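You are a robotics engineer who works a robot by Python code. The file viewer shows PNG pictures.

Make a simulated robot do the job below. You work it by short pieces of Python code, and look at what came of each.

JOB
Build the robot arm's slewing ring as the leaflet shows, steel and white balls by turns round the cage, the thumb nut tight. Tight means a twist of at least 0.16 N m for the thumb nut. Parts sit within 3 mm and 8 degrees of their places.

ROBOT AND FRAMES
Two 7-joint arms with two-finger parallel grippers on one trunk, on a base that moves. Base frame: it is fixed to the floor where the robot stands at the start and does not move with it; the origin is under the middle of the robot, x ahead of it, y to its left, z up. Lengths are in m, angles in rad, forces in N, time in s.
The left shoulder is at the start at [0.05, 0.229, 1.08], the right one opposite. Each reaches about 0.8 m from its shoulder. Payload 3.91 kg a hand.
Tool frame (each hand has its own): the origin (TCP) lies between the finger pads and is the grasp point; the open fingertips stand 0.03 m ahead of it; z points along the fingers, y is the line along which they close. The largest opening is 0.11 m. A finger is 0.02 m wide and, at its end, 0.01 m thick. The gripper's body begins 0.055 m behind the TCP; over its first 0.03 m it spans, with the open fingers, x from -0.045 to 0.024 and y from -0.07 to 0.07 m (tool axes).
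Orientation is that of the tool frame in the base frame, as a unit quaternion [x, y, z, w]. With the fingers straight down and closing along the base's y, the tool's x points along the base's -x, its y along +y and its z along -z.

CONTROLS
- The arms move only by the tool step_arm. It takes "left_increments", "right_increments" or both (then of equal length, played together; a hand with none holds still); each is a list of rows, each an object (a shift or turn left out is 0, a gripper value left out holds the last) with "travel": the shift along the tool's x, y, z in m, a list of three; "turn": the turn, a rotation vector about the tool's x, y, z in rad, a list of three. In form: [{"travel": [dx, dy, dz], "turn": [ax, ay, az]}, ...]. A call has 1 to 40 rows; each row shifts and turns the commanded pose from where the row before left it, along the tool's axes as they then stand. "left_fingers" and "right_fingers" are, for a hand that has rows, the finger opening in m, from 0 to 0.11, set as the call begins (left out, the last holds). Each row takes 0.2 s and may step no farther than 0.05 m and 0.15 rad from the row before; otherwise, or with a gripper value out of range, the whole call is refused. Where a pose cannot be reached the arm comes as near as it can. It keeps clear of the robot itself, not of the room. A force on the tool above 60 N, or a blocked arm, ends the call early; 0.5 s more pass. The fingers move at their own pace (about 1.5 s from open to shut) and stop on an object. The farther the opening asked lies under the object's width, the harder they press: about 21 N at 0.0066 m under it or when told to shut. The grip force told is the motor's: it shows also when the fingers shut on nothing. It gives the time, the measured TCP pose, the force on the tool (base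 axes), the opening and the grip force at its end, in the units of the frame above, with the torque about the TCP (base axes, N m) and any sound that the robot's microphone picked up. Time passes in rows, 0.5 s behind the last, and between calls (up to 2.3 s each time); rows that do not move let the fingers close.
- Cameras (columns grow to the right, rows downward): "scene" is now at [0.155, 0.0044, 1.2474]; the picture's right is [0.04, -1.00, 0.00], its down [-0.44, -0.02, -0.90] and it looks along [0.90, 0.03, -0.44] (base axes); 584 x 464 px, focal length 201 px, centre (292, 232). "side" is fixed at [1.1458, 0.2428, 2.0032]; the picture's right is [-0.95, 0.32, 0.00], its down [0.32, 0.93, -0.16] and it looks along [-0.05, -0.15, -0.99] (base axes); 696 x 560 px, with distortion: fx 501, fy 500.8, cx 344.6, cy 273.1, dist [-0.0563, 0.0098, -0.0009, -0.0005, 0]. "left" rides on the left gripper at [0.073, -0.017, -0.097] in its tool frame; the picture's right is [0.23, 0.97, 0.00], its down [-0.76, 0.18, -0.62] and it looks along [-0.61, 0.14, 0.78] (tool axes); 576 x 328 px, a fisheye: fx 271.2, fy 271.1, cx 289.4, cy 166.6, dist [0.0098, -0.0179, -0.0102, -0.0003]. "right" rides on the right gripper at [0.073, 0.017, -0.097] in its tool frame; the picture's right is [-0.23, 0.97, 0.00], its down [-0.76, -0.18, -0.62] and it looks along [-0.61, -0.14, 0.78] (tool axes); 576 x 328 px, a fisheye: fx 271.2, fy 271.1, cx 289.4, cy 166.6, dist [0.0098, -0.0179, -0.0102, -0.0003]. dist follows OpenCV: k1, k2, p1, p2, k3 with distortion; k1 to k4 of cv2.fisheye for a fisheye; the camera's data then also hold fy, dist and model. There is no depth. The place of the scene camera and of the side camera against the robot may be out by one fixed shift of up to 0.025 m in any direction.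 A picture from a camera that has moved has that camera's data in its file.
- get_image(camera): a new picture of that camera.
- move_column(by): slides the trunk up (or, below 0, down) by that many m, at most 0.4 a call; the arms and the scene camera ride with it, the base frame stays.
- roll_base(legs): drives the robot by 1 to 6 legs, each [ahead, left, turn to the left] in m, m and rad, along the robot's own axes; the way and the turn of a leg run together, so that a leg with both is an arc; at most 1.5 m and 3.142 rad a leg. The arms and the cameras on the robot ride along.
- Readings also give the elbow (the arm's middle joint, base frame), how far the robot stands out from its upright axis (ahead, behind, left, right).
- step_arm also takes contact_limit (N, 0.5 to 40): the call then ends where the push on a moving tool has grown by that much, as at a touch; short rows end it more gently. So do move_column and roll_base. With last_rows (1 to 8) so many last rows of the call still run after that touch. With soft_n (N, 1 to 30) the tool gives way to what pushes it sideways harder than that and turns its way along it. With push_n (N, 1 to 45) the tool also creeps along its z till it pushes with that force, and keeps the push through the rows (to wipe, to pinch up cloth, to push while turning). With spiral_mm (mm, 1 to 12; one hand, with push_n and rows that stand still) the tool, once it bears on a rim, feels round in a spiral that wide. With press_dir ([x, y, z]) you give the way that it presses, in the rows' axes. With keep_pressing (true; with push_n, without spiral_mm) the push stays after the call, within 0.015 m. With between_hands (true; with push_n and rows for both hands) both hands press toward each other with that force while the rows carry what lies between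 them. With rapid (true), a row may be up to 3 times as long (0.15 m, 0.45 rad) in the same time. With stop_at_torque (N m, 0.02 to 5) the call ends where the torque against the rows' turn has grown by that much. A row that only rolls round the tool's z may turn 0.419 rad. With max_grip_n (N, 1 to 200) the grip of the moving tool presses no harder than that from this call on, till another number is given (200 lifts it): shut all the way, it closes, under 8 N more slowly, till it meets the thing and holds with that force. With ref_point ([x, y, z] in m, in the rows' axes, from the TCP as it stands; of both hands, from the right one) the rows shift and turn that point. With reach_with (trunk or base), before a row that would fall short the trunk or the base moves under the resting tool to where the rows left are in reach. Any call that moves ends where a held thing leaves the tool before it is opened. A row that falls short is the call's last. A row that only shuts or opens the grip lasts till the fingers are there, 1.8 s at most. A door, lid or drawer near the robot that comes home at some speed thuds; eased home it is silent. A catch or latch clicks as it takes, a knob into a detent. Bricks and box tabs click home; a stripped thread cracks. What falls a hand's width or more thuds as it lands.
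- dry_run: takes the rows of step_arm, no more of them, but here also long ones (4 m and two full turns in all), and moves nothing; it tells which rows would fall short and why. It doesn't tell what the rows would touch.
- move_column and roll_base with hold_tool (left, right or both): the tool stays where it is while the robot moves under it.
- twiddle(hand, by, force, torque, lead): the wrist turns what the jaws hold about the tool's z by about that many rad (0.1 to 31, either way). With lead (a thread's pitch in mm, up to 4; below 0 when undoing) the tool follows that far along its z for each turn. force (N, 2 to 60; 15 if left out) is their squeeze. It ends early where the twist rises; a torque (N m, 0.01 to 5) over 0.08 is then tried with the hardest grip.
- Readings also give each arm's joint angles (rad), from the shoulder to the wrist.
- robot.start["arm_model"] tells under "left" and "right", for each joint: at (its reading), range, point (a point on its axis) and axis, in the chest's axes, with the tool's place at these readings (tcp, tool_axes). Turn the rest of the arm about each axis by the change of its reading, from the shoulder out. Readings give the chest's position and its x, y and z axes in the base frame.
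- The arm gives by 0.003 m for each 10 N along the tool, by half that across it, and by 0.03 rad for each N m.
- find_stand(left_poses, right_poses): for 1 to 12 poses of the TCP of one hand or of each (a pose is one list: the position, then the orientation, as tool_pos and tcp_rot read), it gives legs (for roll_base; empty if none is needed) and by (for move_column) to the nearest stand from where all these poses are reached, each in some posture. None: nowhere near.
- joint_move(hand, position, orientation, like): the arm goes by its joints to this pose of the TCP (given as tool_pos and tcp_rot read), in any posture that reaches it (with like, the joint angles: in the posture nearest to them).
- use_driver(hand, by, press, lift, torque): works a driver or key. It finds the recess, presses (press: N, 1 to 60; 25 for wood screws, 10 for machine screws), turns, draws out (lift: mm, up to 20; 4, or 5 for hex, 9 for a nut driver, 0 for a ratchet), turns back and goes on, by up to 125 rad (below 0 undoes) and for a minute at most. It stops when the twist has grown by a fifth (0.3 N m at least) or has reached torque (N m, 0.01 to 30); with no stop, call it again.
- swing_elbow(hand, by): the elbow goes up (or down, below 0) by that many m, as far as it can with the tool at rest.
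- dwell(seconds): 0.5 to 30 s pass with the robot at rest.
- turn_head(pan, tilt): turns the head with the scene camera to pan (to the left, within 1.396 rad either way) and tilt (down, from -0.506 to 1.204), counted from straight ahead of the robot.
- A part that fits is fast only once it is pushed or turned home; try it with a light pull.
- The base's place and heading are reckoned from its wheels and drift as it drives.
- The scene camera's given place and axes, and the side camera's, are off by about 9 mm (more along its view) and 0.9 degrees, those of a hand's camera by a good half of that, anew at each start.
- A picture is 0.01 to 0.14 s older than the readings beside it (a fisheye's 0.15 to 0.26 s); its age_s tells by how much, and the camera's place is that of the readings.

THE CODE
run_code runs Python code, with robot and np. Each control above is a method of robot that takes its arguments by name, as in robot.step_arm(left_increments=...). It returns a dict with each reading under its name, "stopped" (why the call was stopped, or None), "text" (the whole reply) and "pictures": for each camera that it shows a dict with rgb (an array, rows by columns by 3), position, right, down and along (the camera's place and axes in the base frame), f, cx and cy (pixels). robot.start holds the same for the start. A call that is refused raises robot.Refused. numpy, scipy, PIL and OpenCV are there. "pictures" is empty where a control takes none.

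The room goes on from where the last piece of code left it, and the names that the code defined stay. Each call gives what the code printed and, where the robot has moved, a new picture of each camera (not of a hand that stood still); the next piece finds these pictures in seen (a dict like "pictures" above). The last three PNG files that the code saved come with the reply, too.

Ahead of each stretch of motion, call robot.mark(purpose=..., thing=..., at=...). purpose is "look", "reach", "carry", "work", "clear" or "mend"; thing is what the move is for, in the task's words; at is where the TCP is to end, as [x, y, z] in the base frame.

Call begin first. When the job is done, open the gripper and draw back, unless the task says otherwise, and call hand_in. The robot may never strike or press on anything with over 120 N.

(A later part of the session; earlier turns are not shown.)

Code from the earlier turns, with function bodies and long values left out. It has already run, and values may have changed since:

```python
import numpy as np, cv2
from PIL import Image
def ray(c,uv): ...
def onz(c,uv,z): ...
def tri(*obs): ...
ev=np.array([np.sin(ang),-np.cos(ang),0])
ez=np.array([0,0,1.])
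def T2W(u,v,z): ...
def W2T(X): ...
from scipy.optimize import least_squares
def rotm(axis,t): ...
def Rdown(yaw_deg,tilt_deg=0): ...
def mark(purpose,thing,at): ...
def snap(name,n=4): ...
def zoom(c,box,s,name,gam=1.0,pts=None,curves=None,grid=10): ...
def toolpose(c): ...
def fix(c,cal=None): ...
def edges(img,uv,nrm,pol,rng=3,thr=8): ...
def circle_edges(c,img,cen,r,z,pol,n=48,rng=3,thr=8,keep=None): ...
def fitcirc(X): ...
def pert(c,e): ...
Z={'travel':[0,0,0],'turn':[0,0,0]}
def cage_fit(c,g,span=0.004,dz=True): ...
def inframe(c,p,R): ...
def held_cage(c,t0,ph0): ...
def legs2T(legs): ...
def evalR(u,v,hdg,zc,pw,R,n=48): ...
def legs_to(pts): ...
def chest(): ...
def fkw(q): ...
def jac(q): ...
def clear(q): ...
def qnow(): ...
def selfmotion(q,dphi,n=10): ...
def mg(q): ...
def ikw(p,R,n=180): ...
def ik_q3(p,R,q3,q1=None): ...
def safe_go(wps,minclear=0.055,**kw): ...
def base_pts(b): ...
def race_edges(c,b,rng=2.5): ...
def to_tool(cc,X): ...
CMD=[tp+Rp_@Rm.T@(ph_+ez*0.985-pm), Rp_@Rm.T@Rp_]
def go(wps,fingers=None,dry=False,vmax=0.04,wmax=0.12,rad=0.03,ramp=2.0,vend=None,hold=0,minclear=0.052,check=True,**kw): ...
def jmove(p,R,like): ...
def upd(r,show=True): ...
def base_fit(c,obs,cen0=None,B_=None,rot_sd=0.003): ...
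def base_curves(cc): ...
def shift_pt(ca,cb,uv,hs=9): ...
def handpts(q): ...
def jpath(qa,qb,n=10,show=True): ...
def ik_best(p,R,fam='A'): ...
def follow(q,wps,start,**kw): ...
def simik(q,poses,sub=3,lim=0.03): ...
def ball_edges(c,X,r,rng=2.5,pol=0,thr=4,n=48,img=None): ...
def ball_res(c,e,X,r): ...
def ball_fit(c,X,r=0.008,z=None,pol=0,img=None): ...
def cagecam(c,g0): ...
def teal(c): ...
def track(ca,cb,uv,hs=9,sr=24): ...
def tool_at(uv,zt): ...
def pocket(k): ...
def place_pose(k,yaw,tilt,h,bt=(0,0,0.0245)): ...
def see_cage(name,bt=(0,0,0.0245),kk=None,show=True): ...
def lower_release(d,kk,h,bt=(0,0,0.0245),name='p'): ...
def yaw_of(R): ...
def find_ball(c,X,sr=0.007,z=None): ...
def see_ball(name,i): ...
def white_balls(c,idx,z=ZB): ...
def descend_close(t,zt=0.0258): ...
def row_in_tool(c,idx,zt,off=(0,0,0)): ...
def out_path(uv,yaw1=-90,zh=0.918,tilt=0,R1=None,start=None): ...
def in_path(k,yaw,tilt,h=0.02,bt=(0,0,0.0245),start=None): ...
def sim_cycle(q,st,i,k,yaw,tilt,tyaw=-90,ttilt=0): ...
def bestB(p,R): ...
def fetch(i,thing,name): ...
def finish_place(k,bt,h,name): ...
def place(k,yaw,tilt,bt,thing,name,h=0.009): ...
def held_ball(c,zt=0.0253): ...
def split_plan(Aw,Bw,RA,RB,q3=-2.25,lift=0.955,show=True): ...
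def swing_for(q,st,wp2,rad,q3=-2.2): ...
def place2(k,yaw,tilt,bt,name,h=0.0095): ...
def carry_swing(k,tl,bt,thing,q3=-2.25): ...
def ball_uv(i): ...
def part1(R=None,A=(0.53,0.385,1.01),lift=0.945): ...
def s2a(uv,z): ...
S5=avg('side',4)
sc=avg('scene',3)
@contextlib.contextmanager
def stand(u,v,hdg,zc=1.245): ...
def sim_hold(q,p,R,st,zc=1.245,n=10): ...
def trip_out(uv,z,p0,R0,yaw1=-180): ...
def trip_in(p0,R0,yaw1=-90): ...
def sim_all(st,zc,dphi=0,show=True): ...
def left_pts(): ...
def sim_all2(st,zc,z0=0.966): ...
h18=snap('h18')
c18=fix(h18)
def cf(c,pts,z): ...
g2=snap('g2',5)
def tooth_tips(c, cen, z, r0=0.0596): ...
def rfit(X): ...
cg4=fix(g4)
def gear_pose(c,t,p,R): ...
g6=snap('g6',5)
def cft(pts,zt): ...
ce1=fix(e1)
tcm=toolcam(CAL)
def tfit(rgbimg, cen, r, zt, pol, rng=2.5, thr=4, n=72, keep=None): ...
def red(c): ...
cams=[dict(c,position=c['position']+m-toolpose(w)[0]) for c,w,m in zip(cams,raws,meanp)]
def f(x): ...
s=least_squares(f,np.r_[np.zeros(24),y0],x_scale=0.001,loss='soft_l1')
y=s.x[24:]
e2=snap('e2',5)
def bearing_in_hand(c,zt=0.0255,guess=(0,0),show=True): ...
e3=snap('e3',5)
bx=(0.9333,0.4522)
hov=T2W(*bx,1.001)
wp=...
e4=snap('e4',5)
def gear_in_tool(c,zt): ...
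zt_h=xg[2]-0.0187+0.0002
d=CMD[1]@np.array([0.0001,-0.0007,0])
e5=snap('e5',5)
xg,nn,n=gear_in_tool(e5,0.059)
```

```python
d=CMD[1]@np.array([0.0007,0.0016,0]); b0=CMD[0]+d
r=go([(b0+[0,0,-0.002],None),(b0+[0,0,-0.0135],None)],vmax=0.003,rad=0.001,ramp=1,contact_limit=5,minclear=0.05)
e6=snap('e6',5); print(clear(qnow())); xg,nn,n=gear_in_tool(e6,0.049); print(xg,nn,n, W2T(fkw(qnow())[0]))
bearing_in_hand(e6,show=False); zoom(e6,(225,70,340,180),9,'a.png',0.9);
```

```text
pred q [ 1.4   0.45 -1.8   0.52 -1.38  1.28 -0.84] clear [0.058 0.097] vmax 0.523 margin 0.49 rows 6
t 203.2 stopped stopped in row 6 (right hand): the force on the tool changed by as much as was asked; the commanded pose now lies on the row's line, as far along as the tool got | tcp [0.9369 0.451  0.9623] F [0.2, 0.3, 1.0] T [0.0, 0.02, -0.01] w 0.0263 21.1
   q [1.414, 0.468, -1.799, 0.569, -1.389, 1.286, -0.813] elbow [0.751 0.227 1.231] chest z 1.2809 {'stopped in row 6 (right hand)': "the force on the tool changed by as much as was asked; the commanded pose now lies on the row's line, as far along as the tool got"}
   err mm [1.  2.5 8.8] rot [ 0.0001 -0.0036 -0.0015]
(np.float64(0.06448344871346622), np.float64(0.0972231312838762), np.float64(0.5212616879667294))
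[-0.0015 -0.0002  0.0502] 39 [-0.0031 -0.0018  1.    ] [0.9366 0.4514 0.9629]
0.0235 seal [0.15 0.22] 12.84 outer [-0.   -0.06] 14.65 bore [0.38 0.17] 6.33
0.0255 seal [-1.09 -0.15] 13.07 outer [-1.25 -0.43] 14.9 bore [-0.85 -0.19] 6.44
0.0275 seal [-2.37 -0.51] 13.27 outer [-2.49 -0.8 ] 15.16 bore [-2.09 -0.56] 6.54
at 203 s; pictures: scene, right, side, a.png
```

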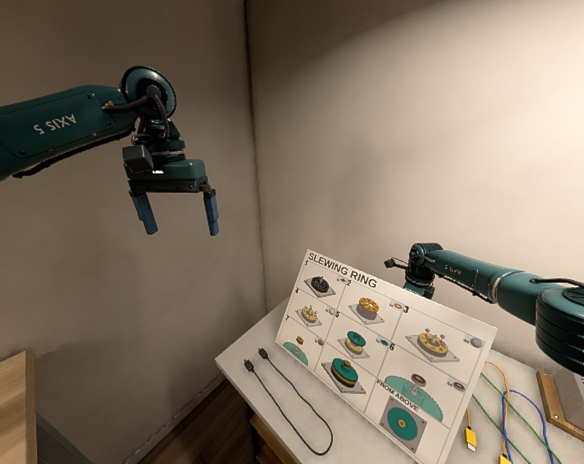

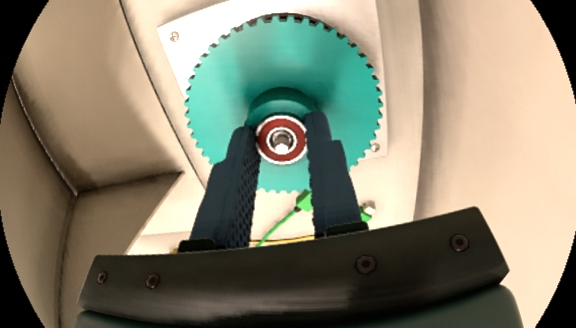

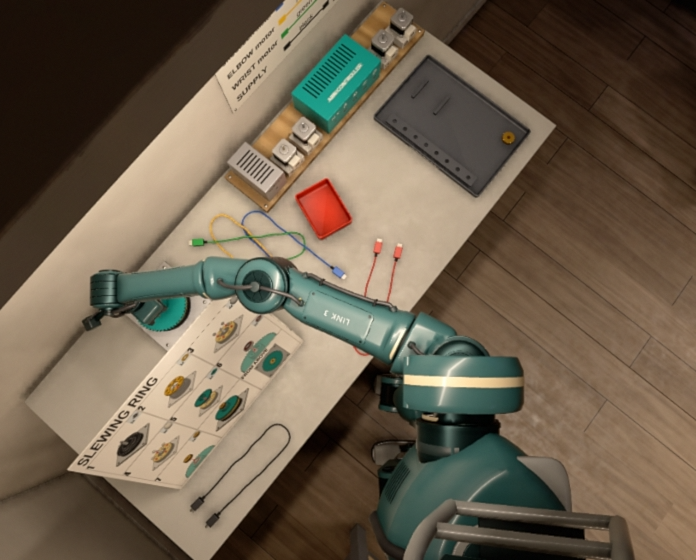

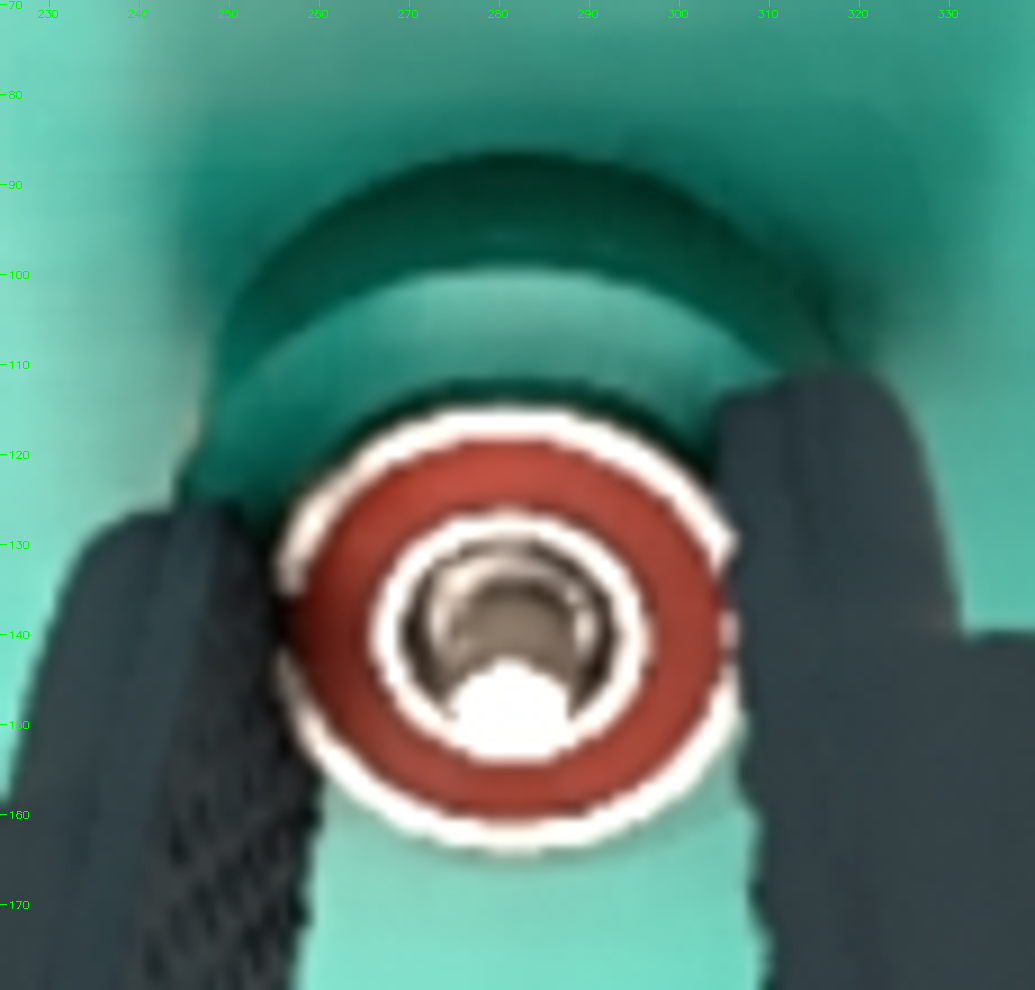

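```python
def ring_edges(c,img,uv0,ax,ay,pol,rng=3,thr=6,n=72):
    a=np.linspace(0,2*np.pi,n,endpoint=False)
    for it in range(2):
        if it==0: uv=np.c_[uv0[0]+ax*np.cos(a),uv0[1]+ay*np.sin(a)]; nr=np.c_[ay*np.cos(a),ax*np.sin(a)]
        else:
            (cx,cy),(w,h),an=cv2.fitEllipse(e[ok].astype(np.float32)); Rr=rotm('z',np.radians(an))[:2,:2]
            uv=np.c_[w/2*np.cos(a),h/2*np.sin(a)]@Rr.T+[cx,cy]; nr=np.c_[h*np.cos(a),w*np.sin(a)]@Rr.T
        nr=nr/np.linalg.norm(nr,axis=1)[:,None]; e,ok=edges(img,uv,nr,pol,rng if it==0 else 1.2,thr)
    return e[ok]
def bearing_pose(c,uv0=(281,139.5),sc=1.0,zt0=0.025,rs=(0.0122,0.0080)):
    G=c['rgb'][...,1].astype(float)
    e_o=ring_edges(c,G,uv0,24*sc,20.5*sc,1,rng=2.2); e_i=ring_edges(c,G,uv0,15.6*sc,13.3*sc,-1,rng=2.0)
    def f(x):
        n=np.array([x[3],x[4],1.]); n/=np.linalg.norm(n); out=[]
        for e,rr in ((e_o,rs[0]),(e_i,x[5])):
            d=ray(tcm,e); X=tcm['position']+d*(((x[:3]-tcm['position'])@n)/(d@n))[:,None]; out.append((np.linalg.norm(X-x[:3],axis=1)-rr)*1000)
        return np.concatenate(out+[[x[4]/0.1]])
    s=least_squares(f,[0,0,zt0,0,0,rs[1]],loss='cauchy',f_scale=0.1,x_scale=[.001,.001,.001,.01,.01,.001]); x=s.x
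    print('centre',(x[:3]*1000).round(2),'tilt deg (axis z leans to x, y)',np.degrees(np.arctan(x[3:5])).round(1),'ri',round(x[5]*1000,2),len(e_o),len(e_i),round(s.cost,2)); return x,np.vstack([e_o,e_i])
for c in (e3,e4,e5,e6): x,pts=bearing_pose(c)
zoom(e6,(235,90,330,180),11,'a.png',1.0,pts=pts);
```

```text
centre [-0.53 -0.12 24.78] tilt deg (axis z leans to x, y) [-0.5 -0. ] ri 7.67 67 63 0.67
centre [-0.3   0.13 24.13] tilt deg (axis z leans to x, y) [0.8 0.2] ri 7.75 71 72 0.49
centre [-0.19  0.16 23.97] tilt deg (axis z leans to x, y) [0.8 0.3] ri 7.71 72 72 0.54
centre [ 0.01  0.12 23.84] tilt deg (axis z leans to x, y) [-6.6 -0.2] ri 7.74 69 72 0.45
at 203 s; pictures: a.png
```

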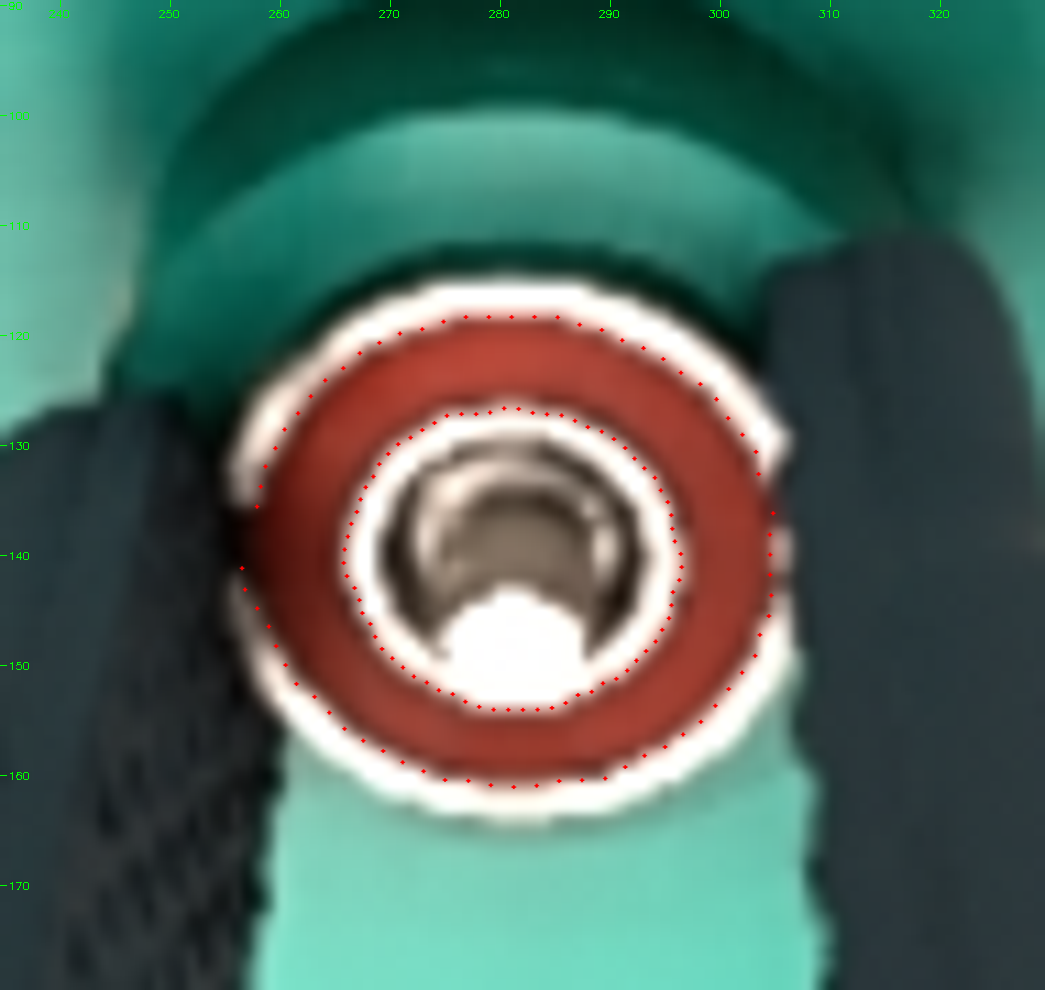

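```python
CMD[:]=[np.r_[b0[:2],0.9615],Rdown(-90)]
mark('clear','bearing',CMD[0]+[0,0,0.03])
r=upd(robot.step_arm(right_increments=[Z],right_fingers=0.048))
e7=snap('e7',5); xg,nn,n=gear_in_tool(e7,0.050); print(xg,nn,n, W2T(fkw(qnow())[0]))
Image.fromarray(np.hstack([zoom(e7,(230,80,335,180),8,None,0.9)])).save('a.png')
```

```text
t 204.0 stopped None | tcp [0.9365 0.4503 0.9616] F [-0.7, -0.7, 0.4] T [-0.02, -0.01, 0.03] w 0.0475 0.1
   q [1.415, 0.476, -1.801, 0.585, -1.393, 1.285, -0.806] elbow [0.748 0.23  1.232] chest z 1.2809 {'right_mean force': [0.52, -0.41, 0.21]}
[-0.0014  0.0003  0.0502] 38 [-0.0018 -0.0016  1.    ] [0.9352 0.4506 0.9622]
at 204 s; pictures: scene, right, side, a.png
```

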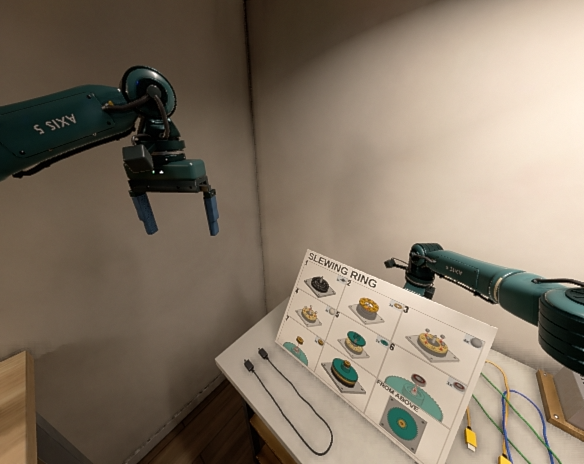

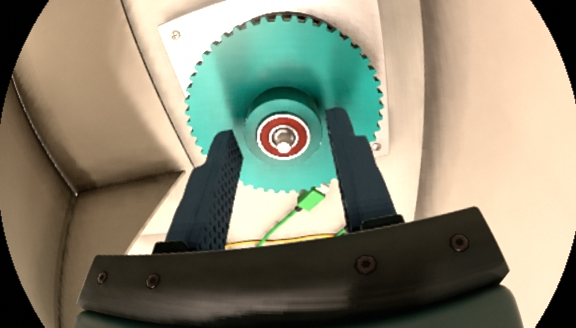

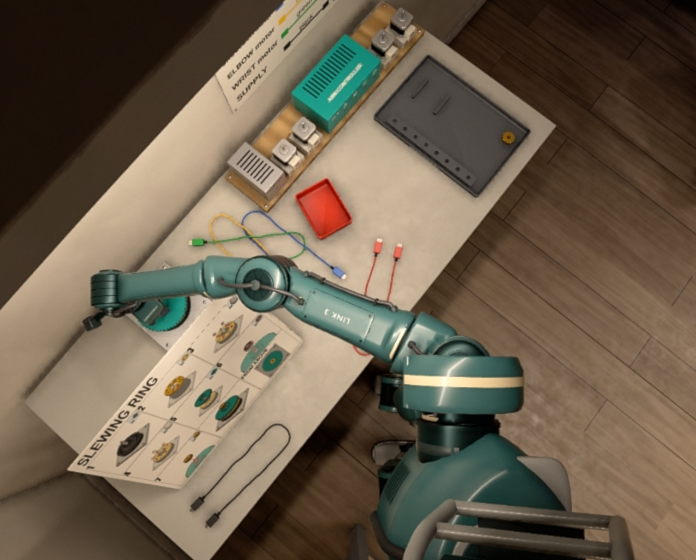

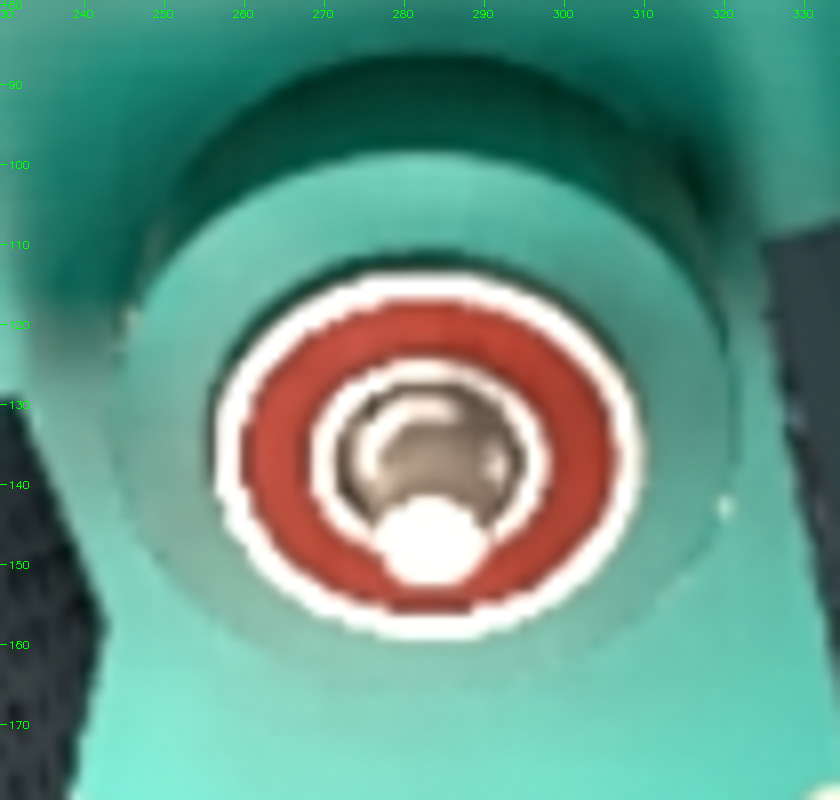

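```python
x,pts=bearing_pose(e7,uv0=(283,136.5),sc=0.975,zt0=0.028)
print('hub top zt',xg[2]-0.0185,'post top',cft([(276,147),(290.3,147),(283,141.5),(283,152.8)],xg[2]-0.0185-0.0134))
zoom(e2,(360,55,445,145),10,'a.png',0.8);
zoom(g2,(320,185,375,240),14,'b.png',0.8);
```

```text
centre [-0.06  1.03 26.44] tilt deg (axis z leans to x, y) [ 0.9 -0.4] ri 7.73 72 63 0.42
hub top zt 0.031659648583944516 post top (array([-0.6 ,  1.15]), np.float64(3.45))
at 204 s; pictures: a.png, b.png
```

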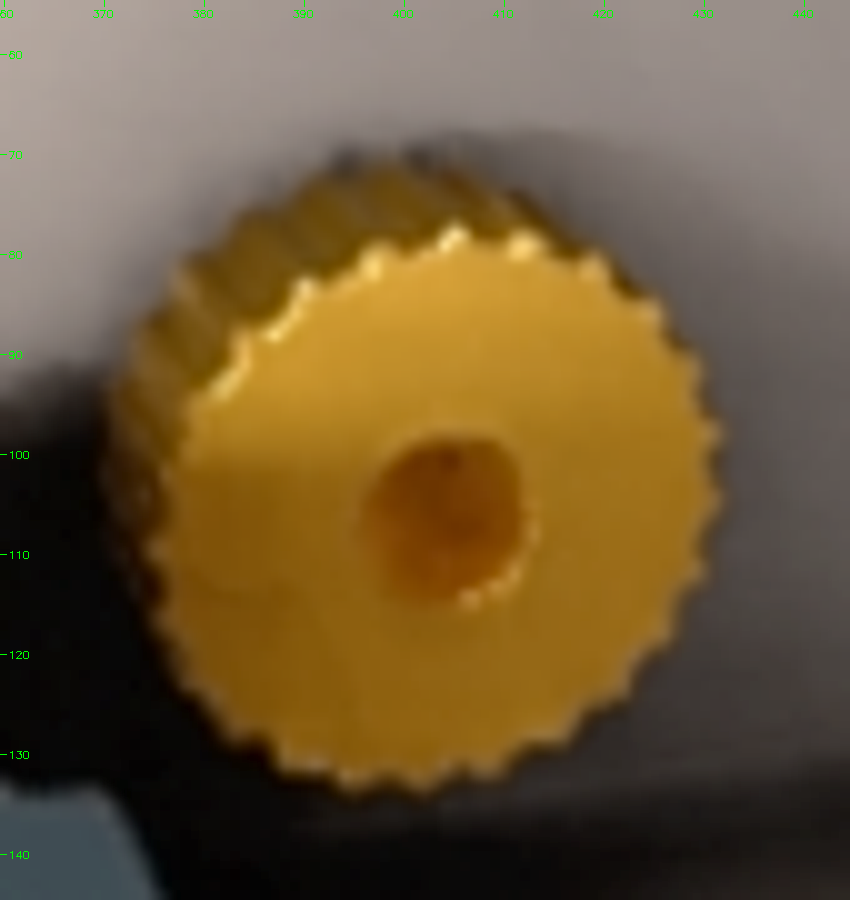

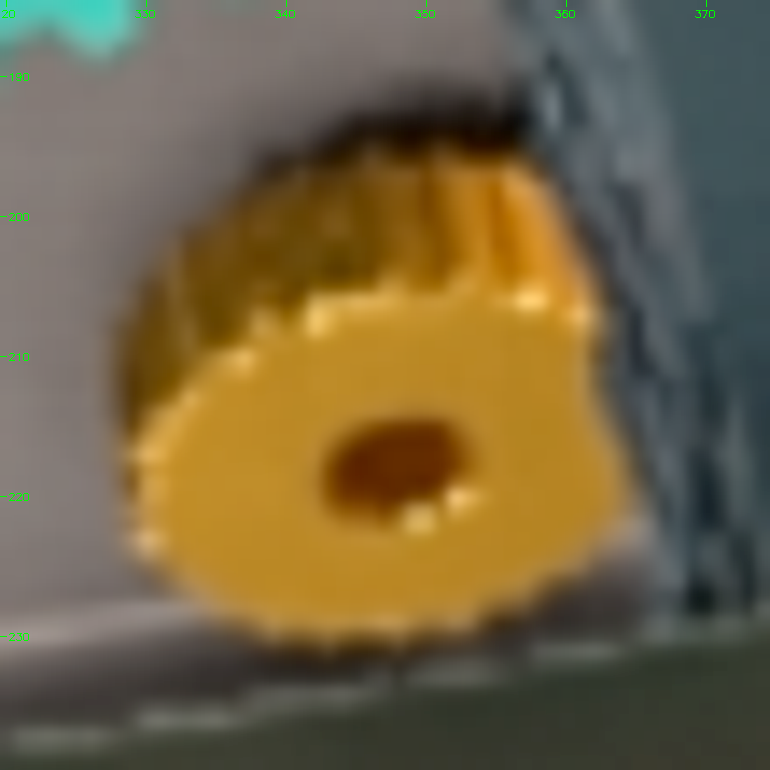

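```python
csB=[pert(c,s.x[6*i:6*i+6]) for i,c in enumerate(cams)]
Xn,res=tri((csB[0],(344.6,193)),(csB[1],(347.8,218.1)),(csB[3],(394.6,89.3))); print('nut top',W2T(Xn),res,'bearing top',W2T(y[5:8]))
ntips=np.array([(405,78),(412,78.7),(419,80.6),(425,85),(429.3,90.5),(431.8,97.8),(431.8,104.8),(430,111.8),(426.7,118.3),(422,124),(416,128.6),(409,132),(402,134),(394.6,134),(387.6,132.5),(382.4,129),(377.8,123.8),(375,117),(374.3,109.5),(397,79.6),(390,83),(383.6,89)])
for zt in (0.014,0.016,0.018,0.020,0.022):
    cen,rr=cft(ntips,zt); print(zt,cen,rr,(tool_at((404.3,106.3),zt)*1000).round(1),'bottom edge r at h',[round(np.linalg.norm(tool_at((384,75.5),zt+h)[:2]*1000-cen),1) for h in (0.008,0.010,0.012,0.014)], 'hole',round(np.linalg.norm(tool_at((396,106.5),zt)-tool_at((412.7,106),zt))*1000,1))
```

```text
nut top [0.1143 0.0857 0.8767] [np.float64(0.0004), np.float64(0.0002), np.float64(0.0004)] bearing top [0.1775 0.0749 0.8696]
0.014 [11.96 60.7 ] 14.45 [12.5 60.9 14. ] bottom edge r at h [np.float64(15.1), np.float64(14.1), np.float64(13.2), np.float64(12.2)] hole 8.4
0.016 [10.83 61.44] 14.72 [11.4 61.6 16. ] bottom edge r at h [np.float64(15.5), np.float64(14.5), np.float64(13.5), np.float64(12.5)] hole 8.6
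0.018 [ 9.7  62.18] 14.99 [10.3 62.4 18. ] bottom edge r at h [np.float64(15.8), np.float64(14.8), np.float64(13.9), np.float64(12.9)] hole 8.7
0.02 [ 8.57 62.93] 15.27 [ 9.2 63.1 20. ] bottom edge r at h [np.float64(16.2), np.float64(15.2), np.float64(14.2), np.float64(13.2)] hole 8.9
0.022 [ 7.44 63.67] 15.54 [ 8.  63.9 22. ] bottom edge r at h [np.float64(16.5), np.float64(15.6), np.float64(14.6), np.float64(13.6)] hole 9.1
at 204 s; pictures: none, as the robot has not moved
```

```python
NU=(0.1128,0.0893)
def wp_nut(zh): return [(np.r_[CMD[0][:2],0.995],None),(T2W(0.78,0.44,1.005),Rdown(-103)),(T2W(0.48,0.335,1.005),Rdown(-138)),(T2W(NU[0]+0.012,NU[1]+0.012,0.965),Rdown(-180)),(T2W(*NU,zh),None)]
for zh in (0.94,0.92,0.899):
    qs=go(wp_nut(zh),dry=True,vmax=0.045,wmax=0.14,rad=[0.02,0.1,0.12,0.04])
```

```text
pred q [ 1.91  2.22 -2.09  0.47 -1.45  1.28 -1.05] clear [0.075 0.064] vmax 0.523 margin 0.23 rows 23
every row is in reach
pred q [ 2.03  2.18 -2.16  0.34 -1.47  1.26 -1.12] clear [0.075 0.064] vmax 0.523 margin 0.22 rows 24
every row is in reach
pred q [ 2.19  2.12 -2.25  0.14 -1.48  1.25 -1.22] clear [0.075 0.064] vmax 0.523 margin 0.11 rows 24
every row is in reach
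at 204 s; pictures: scene, side
```

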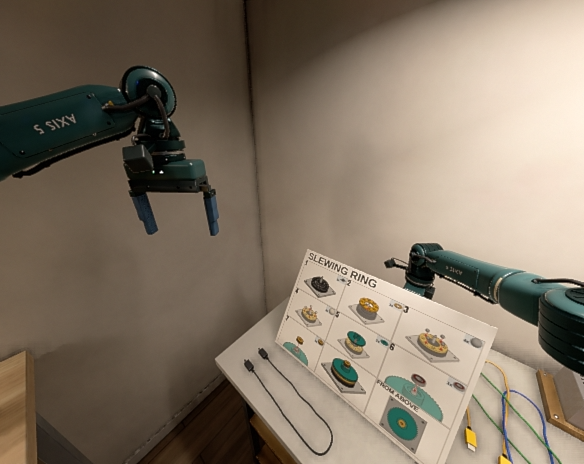

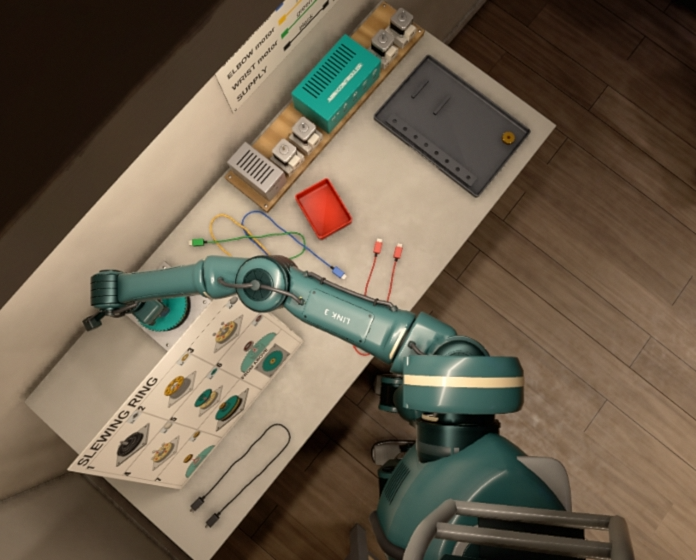

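```python
mark('reach','thumb nut',T2W(*NU,0.899))
r=go(wp_nut(0.92),vmax=0.045,wmax=0.14,rad=[0.02,0.1,0.12,0.04],hold=1)
n1=snap('n1',5); print(W2T(toolpose(n1)[0]),W2T(fkw(qnow())[0]))
zoom(n1,(225,70,345,180),9,'a.png',0.8);
```

```text
pred q [ 2.03  2.18 -2.16  0.34 -1.47  1.26 -1.12] clear [0.075 0.064] vmax 0.523 margin 0.22 rows 25
t 209.3 stopped None | tcp [0.1115 0.0888 0.9199] F [-0.3, 0.8, 0.4] T [0.0, 0.01, 0.0] w 0.0475 0.0
   q [2.082, 2.14, -2.18, 0.232, -1.466, 1.274, -1.182] elbow [ 0.382 -0.004  1.197] chest z 1.2813 {}
   err mm [-1.6  0.8 -0. ] rot [ 0.0013 -0.004   0.005 ]
[0.1118 0.0878 0.92  ] [0.1102 0.0884 0.9202]
at 209 s; pictures: scene, right, side, a.png
```

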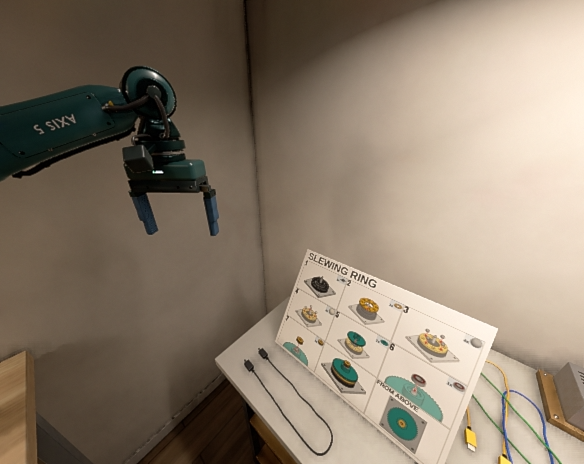

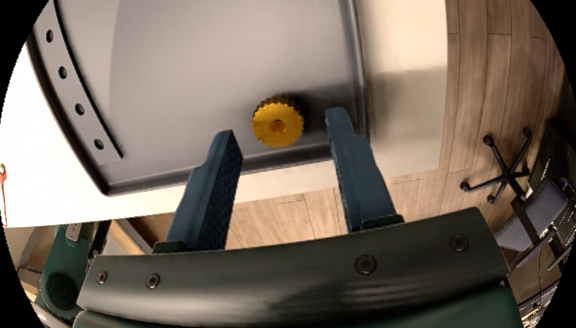

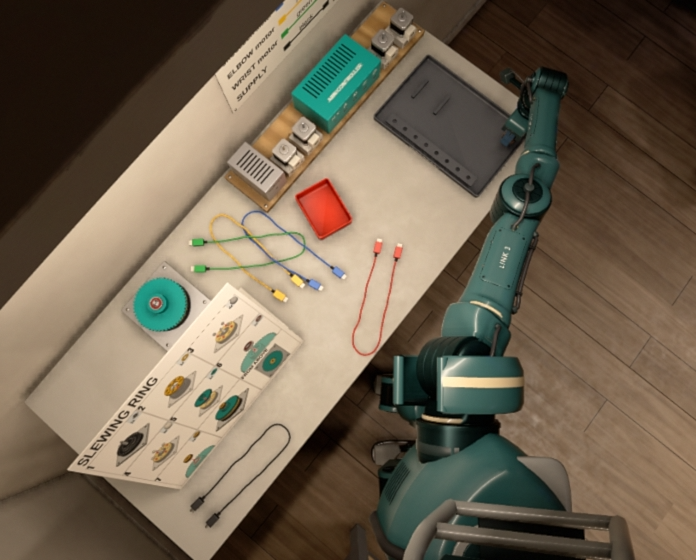

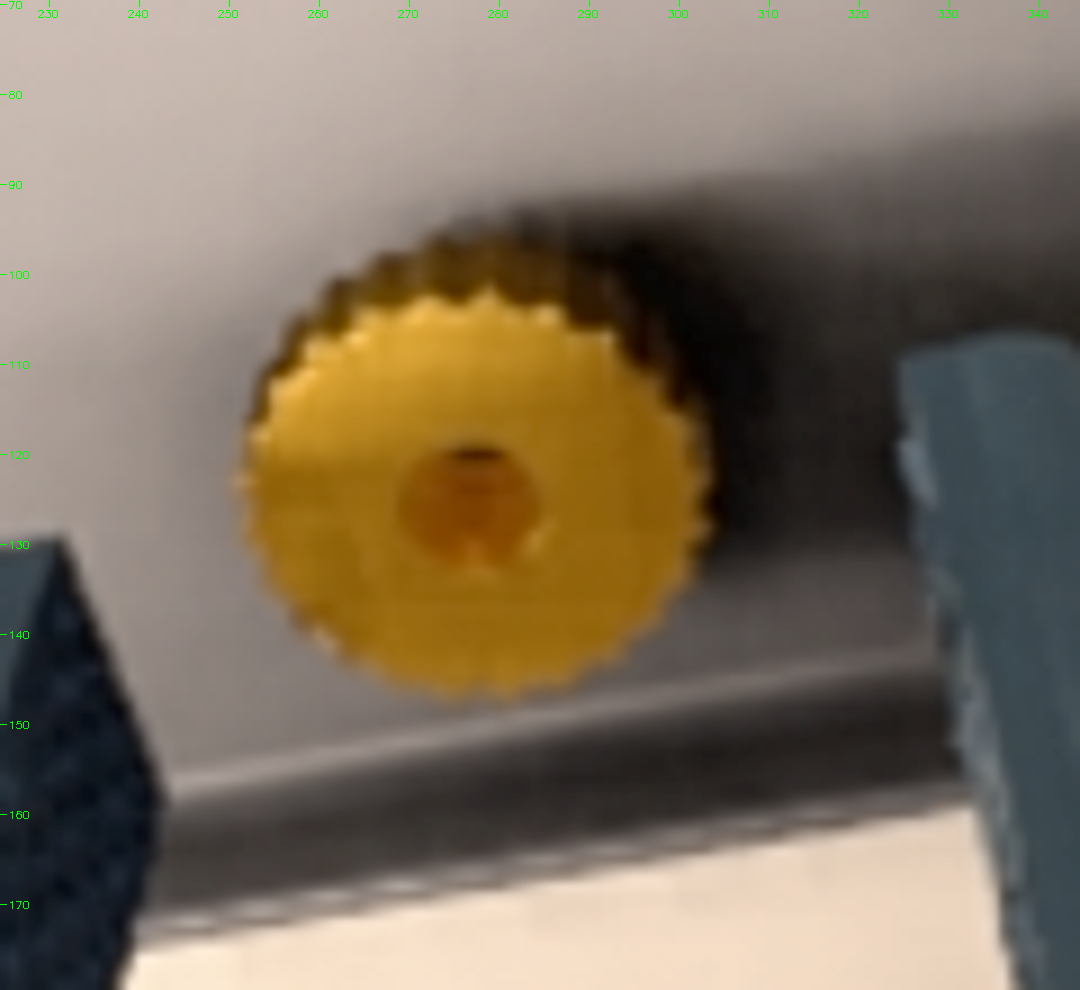

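```python
nt=np.array([(279,101.2),(271.7,102),(285.7,103.3),(292.3,106.3),(264.8,104.3),(259,107.6),(254.6,112),(252.2,117.5),(250.7,123),(252,129),(303.7,121.6),(303.6,127.8),(302,133.4),(298.5,138.4),(293.6,142.7),(287.5,146),(281,147.7),(274,147.6),(267.5,145.8),(262,143),(301.7,116),(297.8,110.8)])
for zt in (0.038,0.040,0.042,0.044):
    cen,rr=cft(nt,zt); print(zt,cen,rr,(tool_at((277,126),zt)*1000).round(1),'hole bottom far edge r at h',[round(np.linalg.norm(tool_at((277.5,121.2),zt+h)[:2]*1000-cen),1) for h in (0.010,0.012,0.014,0.016)])
cn1=fix(n1); cn1['position']=cn1['position']+T2W(0.1112,0.0883,0.92)-toolpose(n1)[0]
Xn2,res=tri((cn1,(277,126)),(fix(e2),(404.3,106.3)),(ce1,(394.6,89.3))); print(W2T(Xn2),res)
```

```text
0.038 [ 1.15 -2.21] 14.63 [ 1.  -2.4 38. ] hole bottom far edge r at h [np.float64(2.6), np.float64(3.7), np.float64(4.8), np.float64(5.9)]
0.04 [ 0.07 -2.56] 14.85 [-0.1 -2.7 40. ] hole bottom far edge r at h [np.float64(2.6), np.float64(3.7), np.float64(4.8), np.float64(5.9)]
0.042 [-1.02 -2.92] 15.08 [-1.2 -3.1 42. ] hole bottom far edge r at h [np.float64(2.6), np.float64(3.7), np.float64(4.8), np.float64(5.9)]
0.044 [-2.11 -3.28] 15.3 [-2.3 -3.4 44. ] hole bottom far edge r at h [np.float64(2.5), np.float64(3.6), np.float64(4.7), np.float64(5.8)]
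[0.1145 0.0862 0.8778] [np.float64(0.0007), np.float64(0.0005), np.float64(0.0009)]
at 209 s; pictures: none, as the robot has not moved
```

```python
tgt=CMD[0]+CMD[1]@np.array([-0.0006,-0.0026,0.021])
qs=go([(tgt,None)],vmax=0.008,ramp=1.2,hold=1,dry=True); print(qs.round(2))
```

```text
pred q [ 2.18  2.13 -2.24  0.17 -1.5   1.24 -1.2 ] clear [0.415 0.615] vmax 0.184 margin 0.13 rows 5
every row is in reach
[[ 2.05  2.17 -2.18  0.31 -1.46  1.26 -1.13]
 [ 2.1   2.16 -2.2   0.27 -1.48  1.25 -1.15]
 [ 2.16  2.13 -2.23  0.19 -1.49  1.25 -1.2 ]
 [ 2.18  2.13 -2.24  0.17 -1.5   1.24 -1.2 ]]
at 209 s; pictures: scene, side
```

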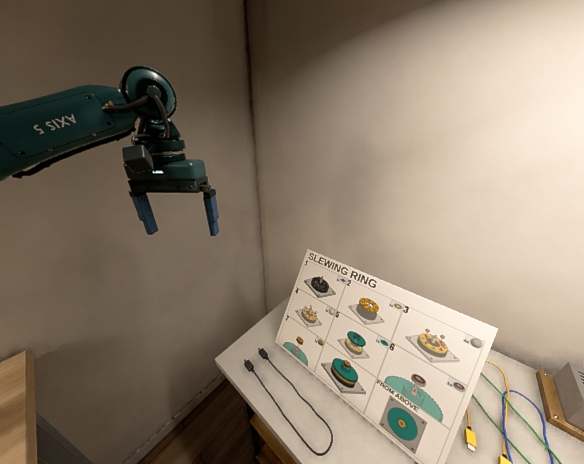

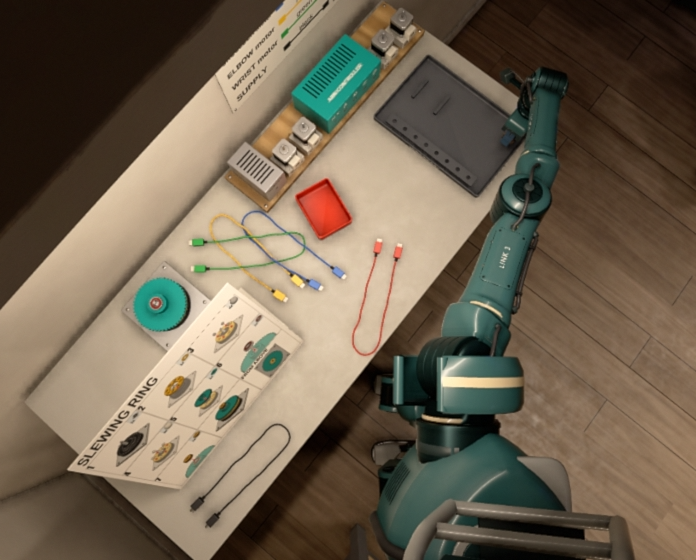

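```python
r=go([(tgt,None)],vmax=0.008,ramp=1.2,hold=1)
n2=snap('n2',5); print(W2T(toolpose(n2)[0]),W2T(fkw(qnow())[0]))
def nut_fit(c,zt=0.0205,guess=(0,0),show=True,fingers=False):
    a=c['rgb'].astype(float); Y=a[...,0]-a[...,2]; G=a[...,1]
    out=[]
    for z_ in (zt-0.002,zt,zt+0.002):
        cen=np.array(guess,float); rr=0.0146
        for it in range(3):
            e=circle_edges(tcm,G+Y,cen,rr,z_,-1,n=192,rng=4 if it==0 else 2,thr=6,keep=(lambda X,D,uv:np.abs(D[:,1])<0.85) if fingers else None); cen,rr=fitcirc(onz(tcm,e,z_))
        print(round(z_,4),(cen*1000).round(2),round(rr*1000,2),len(e)); out.append((cen,rr))
    if show: zoom(c,(225,85,345,195),9,'a.png',0.8,pts=e)
    return out
nut_fit(n1,0.0415,(-0.0008,-0.0029),False); nut_fit(n2);
```

```text
pred q [ 2.18  2.13 -2.24  0.17 -1.5   1.24 -1.2 ] clear [0.415 0.615] vmax 0.184 margin 0.13 rows 5
t 210.4 stopped None | tcp [0.1181 0.087  0.899 ] F [0.3, -0.9, -0.3] T [0.04, -0.02, -0.01] w 0.0475 0.1
   q [2.114, 2.175, -2.21, 0.279, -1.484, 1.237, -1.143] elbow [ 0.385 -0.012  1.188] chest z 1.2812 {}
   err mm [ 1.8  3.1 -0.1] rot [ 0.0016 -0.0024 -0.0033]
[0.1186 0.087  0.8989] [0.1169 0.086  0.8997]
0.0395 [ 0.44 -2.54] 14.22 192
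0.0415 [-0.65 -2.9 ] 14.44 192
0.0435 [-1.73 -3.26] 14.65 192
0.0185 [1.48 0.64] 14.43 67
0.0205 [1.01 0.59] 14.78 71
0.0225 [1.56 2.62] 14.3 188
at 210 s; pictures: scene, right, side, a.png
```

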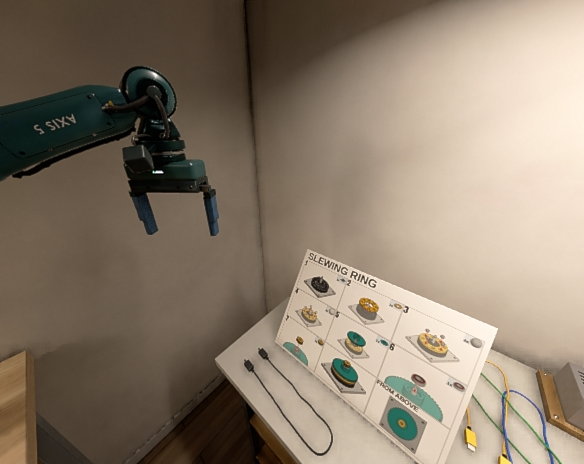

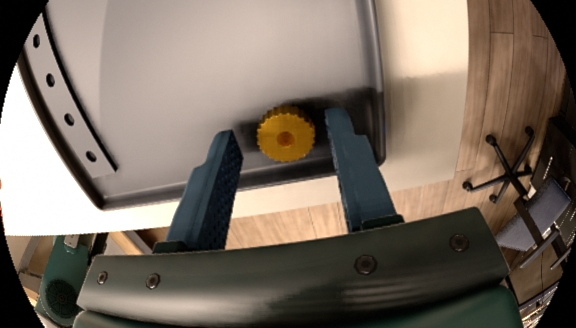

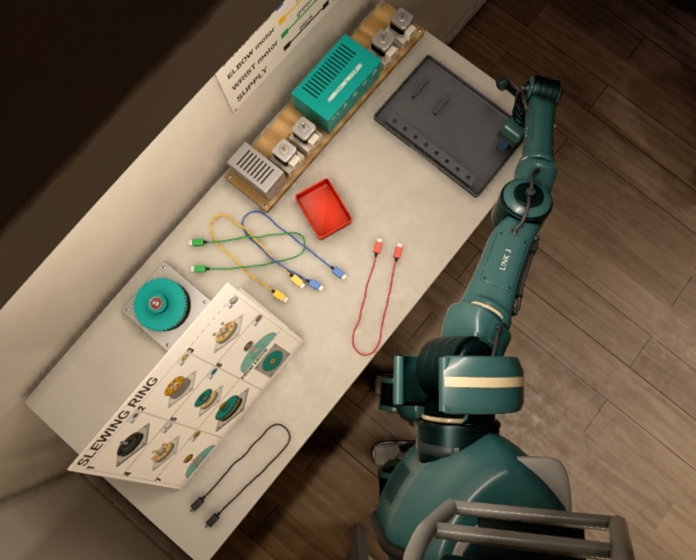

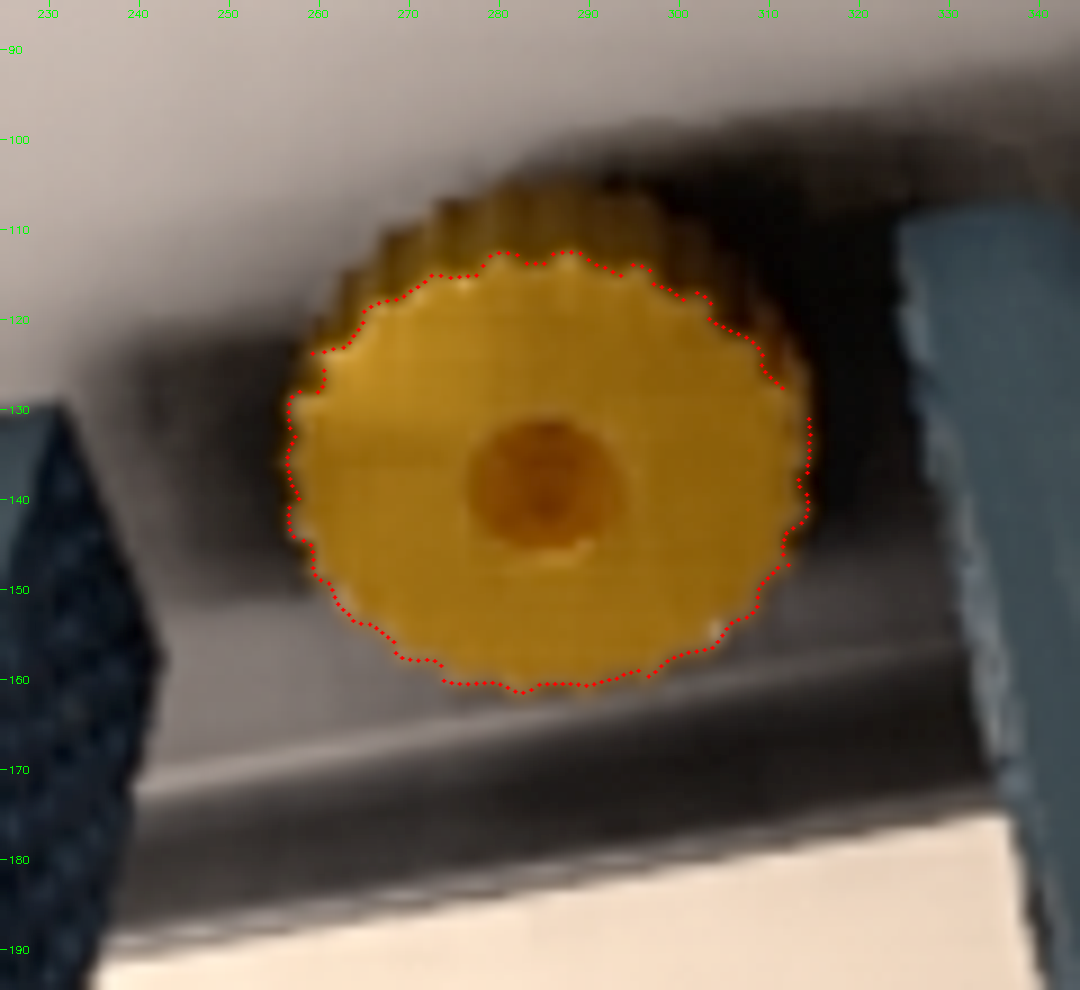

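```python
tgt=CMD[0]+CMD[1]@np.array([0.0006,0.0012,0.003])
r=go([(tgt,None)],vmax=0.006,ramp=0,check=False)
r=upd(robot.step_arm(right_increments=[Z],right_fingers=0.0,max_grip_n=200))
n3=snap('n3',5); print(W2T(toolpose(n3)[0]),W2T(fkw(qnow())[0])); nut_fit(n3,0.021,(0,0),fingers=True);
```

```text
pred q [ 2.16  2.14 -2.25  0.2  -1.47  1.24 -1.19] clear [0.415 0.615] vmax 0.183 margin 0.17 rows 1
t 211.0 stopped None | tcp [0.117  0.0889 0.8964] F [-0.3, 0.5, 1.0] T [0.02, 0.0, 0.01] w 0.0475 0.0
   q [2.169, 2.145, -2.231, 0.197, -1.494, 1.239, -1.187] elbow [0.389 0.001 1.182] chest z 1.2812 {}
   err mm [2.2 2.6 1.9] rot [ 0.0001 -0.0025 -0.0023]
t 211.7 stopped None | tcp [0.1177 0.0883 0.8971] F [0.9, -0.2, 1.0] T [0.0, 0.0, -0.03] w 0.0291 21.2
   q [2.169, 2.145, -2.231, 0.197, -1.494, 1.239, -1.187] elbow [0.389 0.001 1.182] chest z 1.2812 {'right_mean force': [0.11, 0.01, 0.44]}
[0.1175 0.0877 0.898 ] [0.1166 0.0873 0.8974]
0.019 [-0.82 -0.1 ] 14.66 124
0.021 [-2.13 -0.49] 14.92 124
0.023 [0.04 1.33] 15.49 66
at 212 s; pictures: scene, right, side, a.png
```

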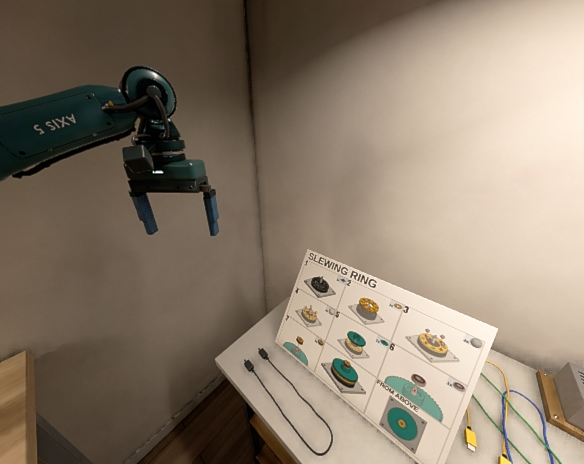

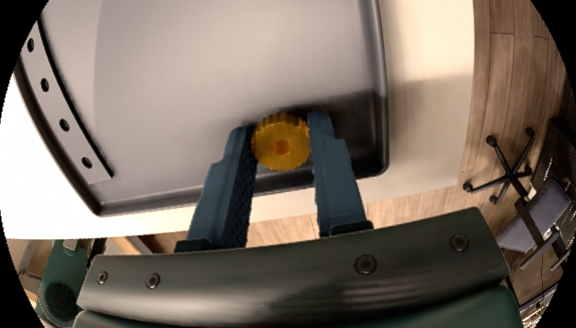

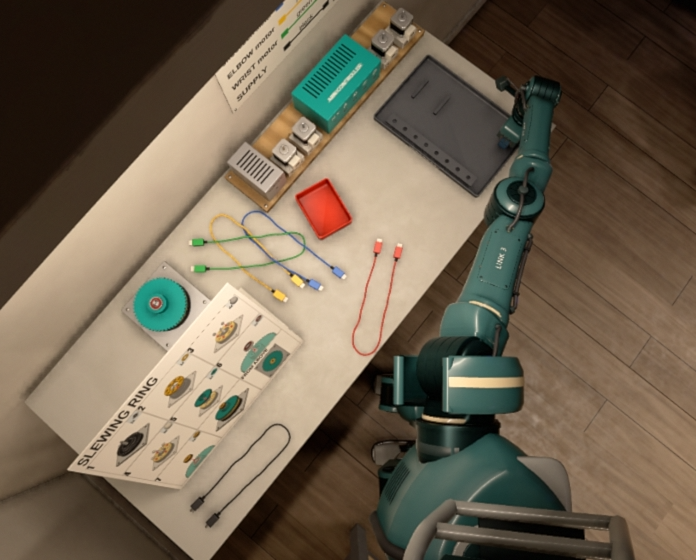

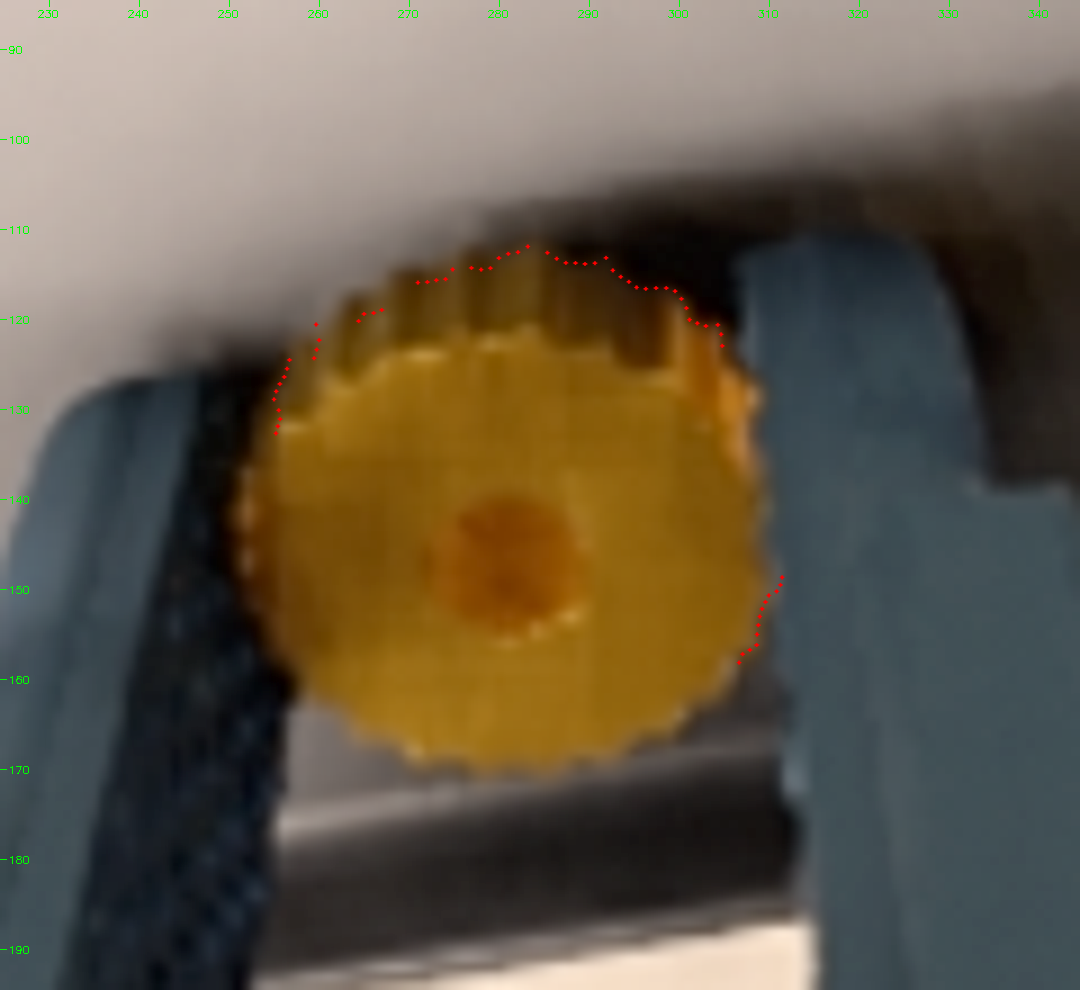

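```python
for c,pts in ((c18,[(389,100),(391,150),(392,200)]),(cg4,[(407,100),(406,170),(403,215)]),(fix(g6),[(428,100),(424,170),(420,210)])):
    print([W2T(onz(c,q,0.864))[:2].round(3).tolist() for q in pts])
a=zoom(h18,(350,0,480,230),4,None,0.9,grid=20); b=zoom(g6,(380,0,510,230),4,None,0.9,grid=20); Image.fromarray(np.hstack([a,b])).save('a.png')
zoom(S5,(75,230,175,320),9,'b.png',0.6);
zoom(sc,(445,240,545,330),9,'z.png',0.6);
```

```text
[[0.885, 0.564], [0.836, 0.564], [0.773, 0.565]]
[[0.884, 0.563], [0.794, 0.564], [0.711, 0.565]]
[[0.909, 0.56], [0.837, 0.561], [0.78, 0.563]]
at 212 s; pictures: a.png, b.png, z.png
```

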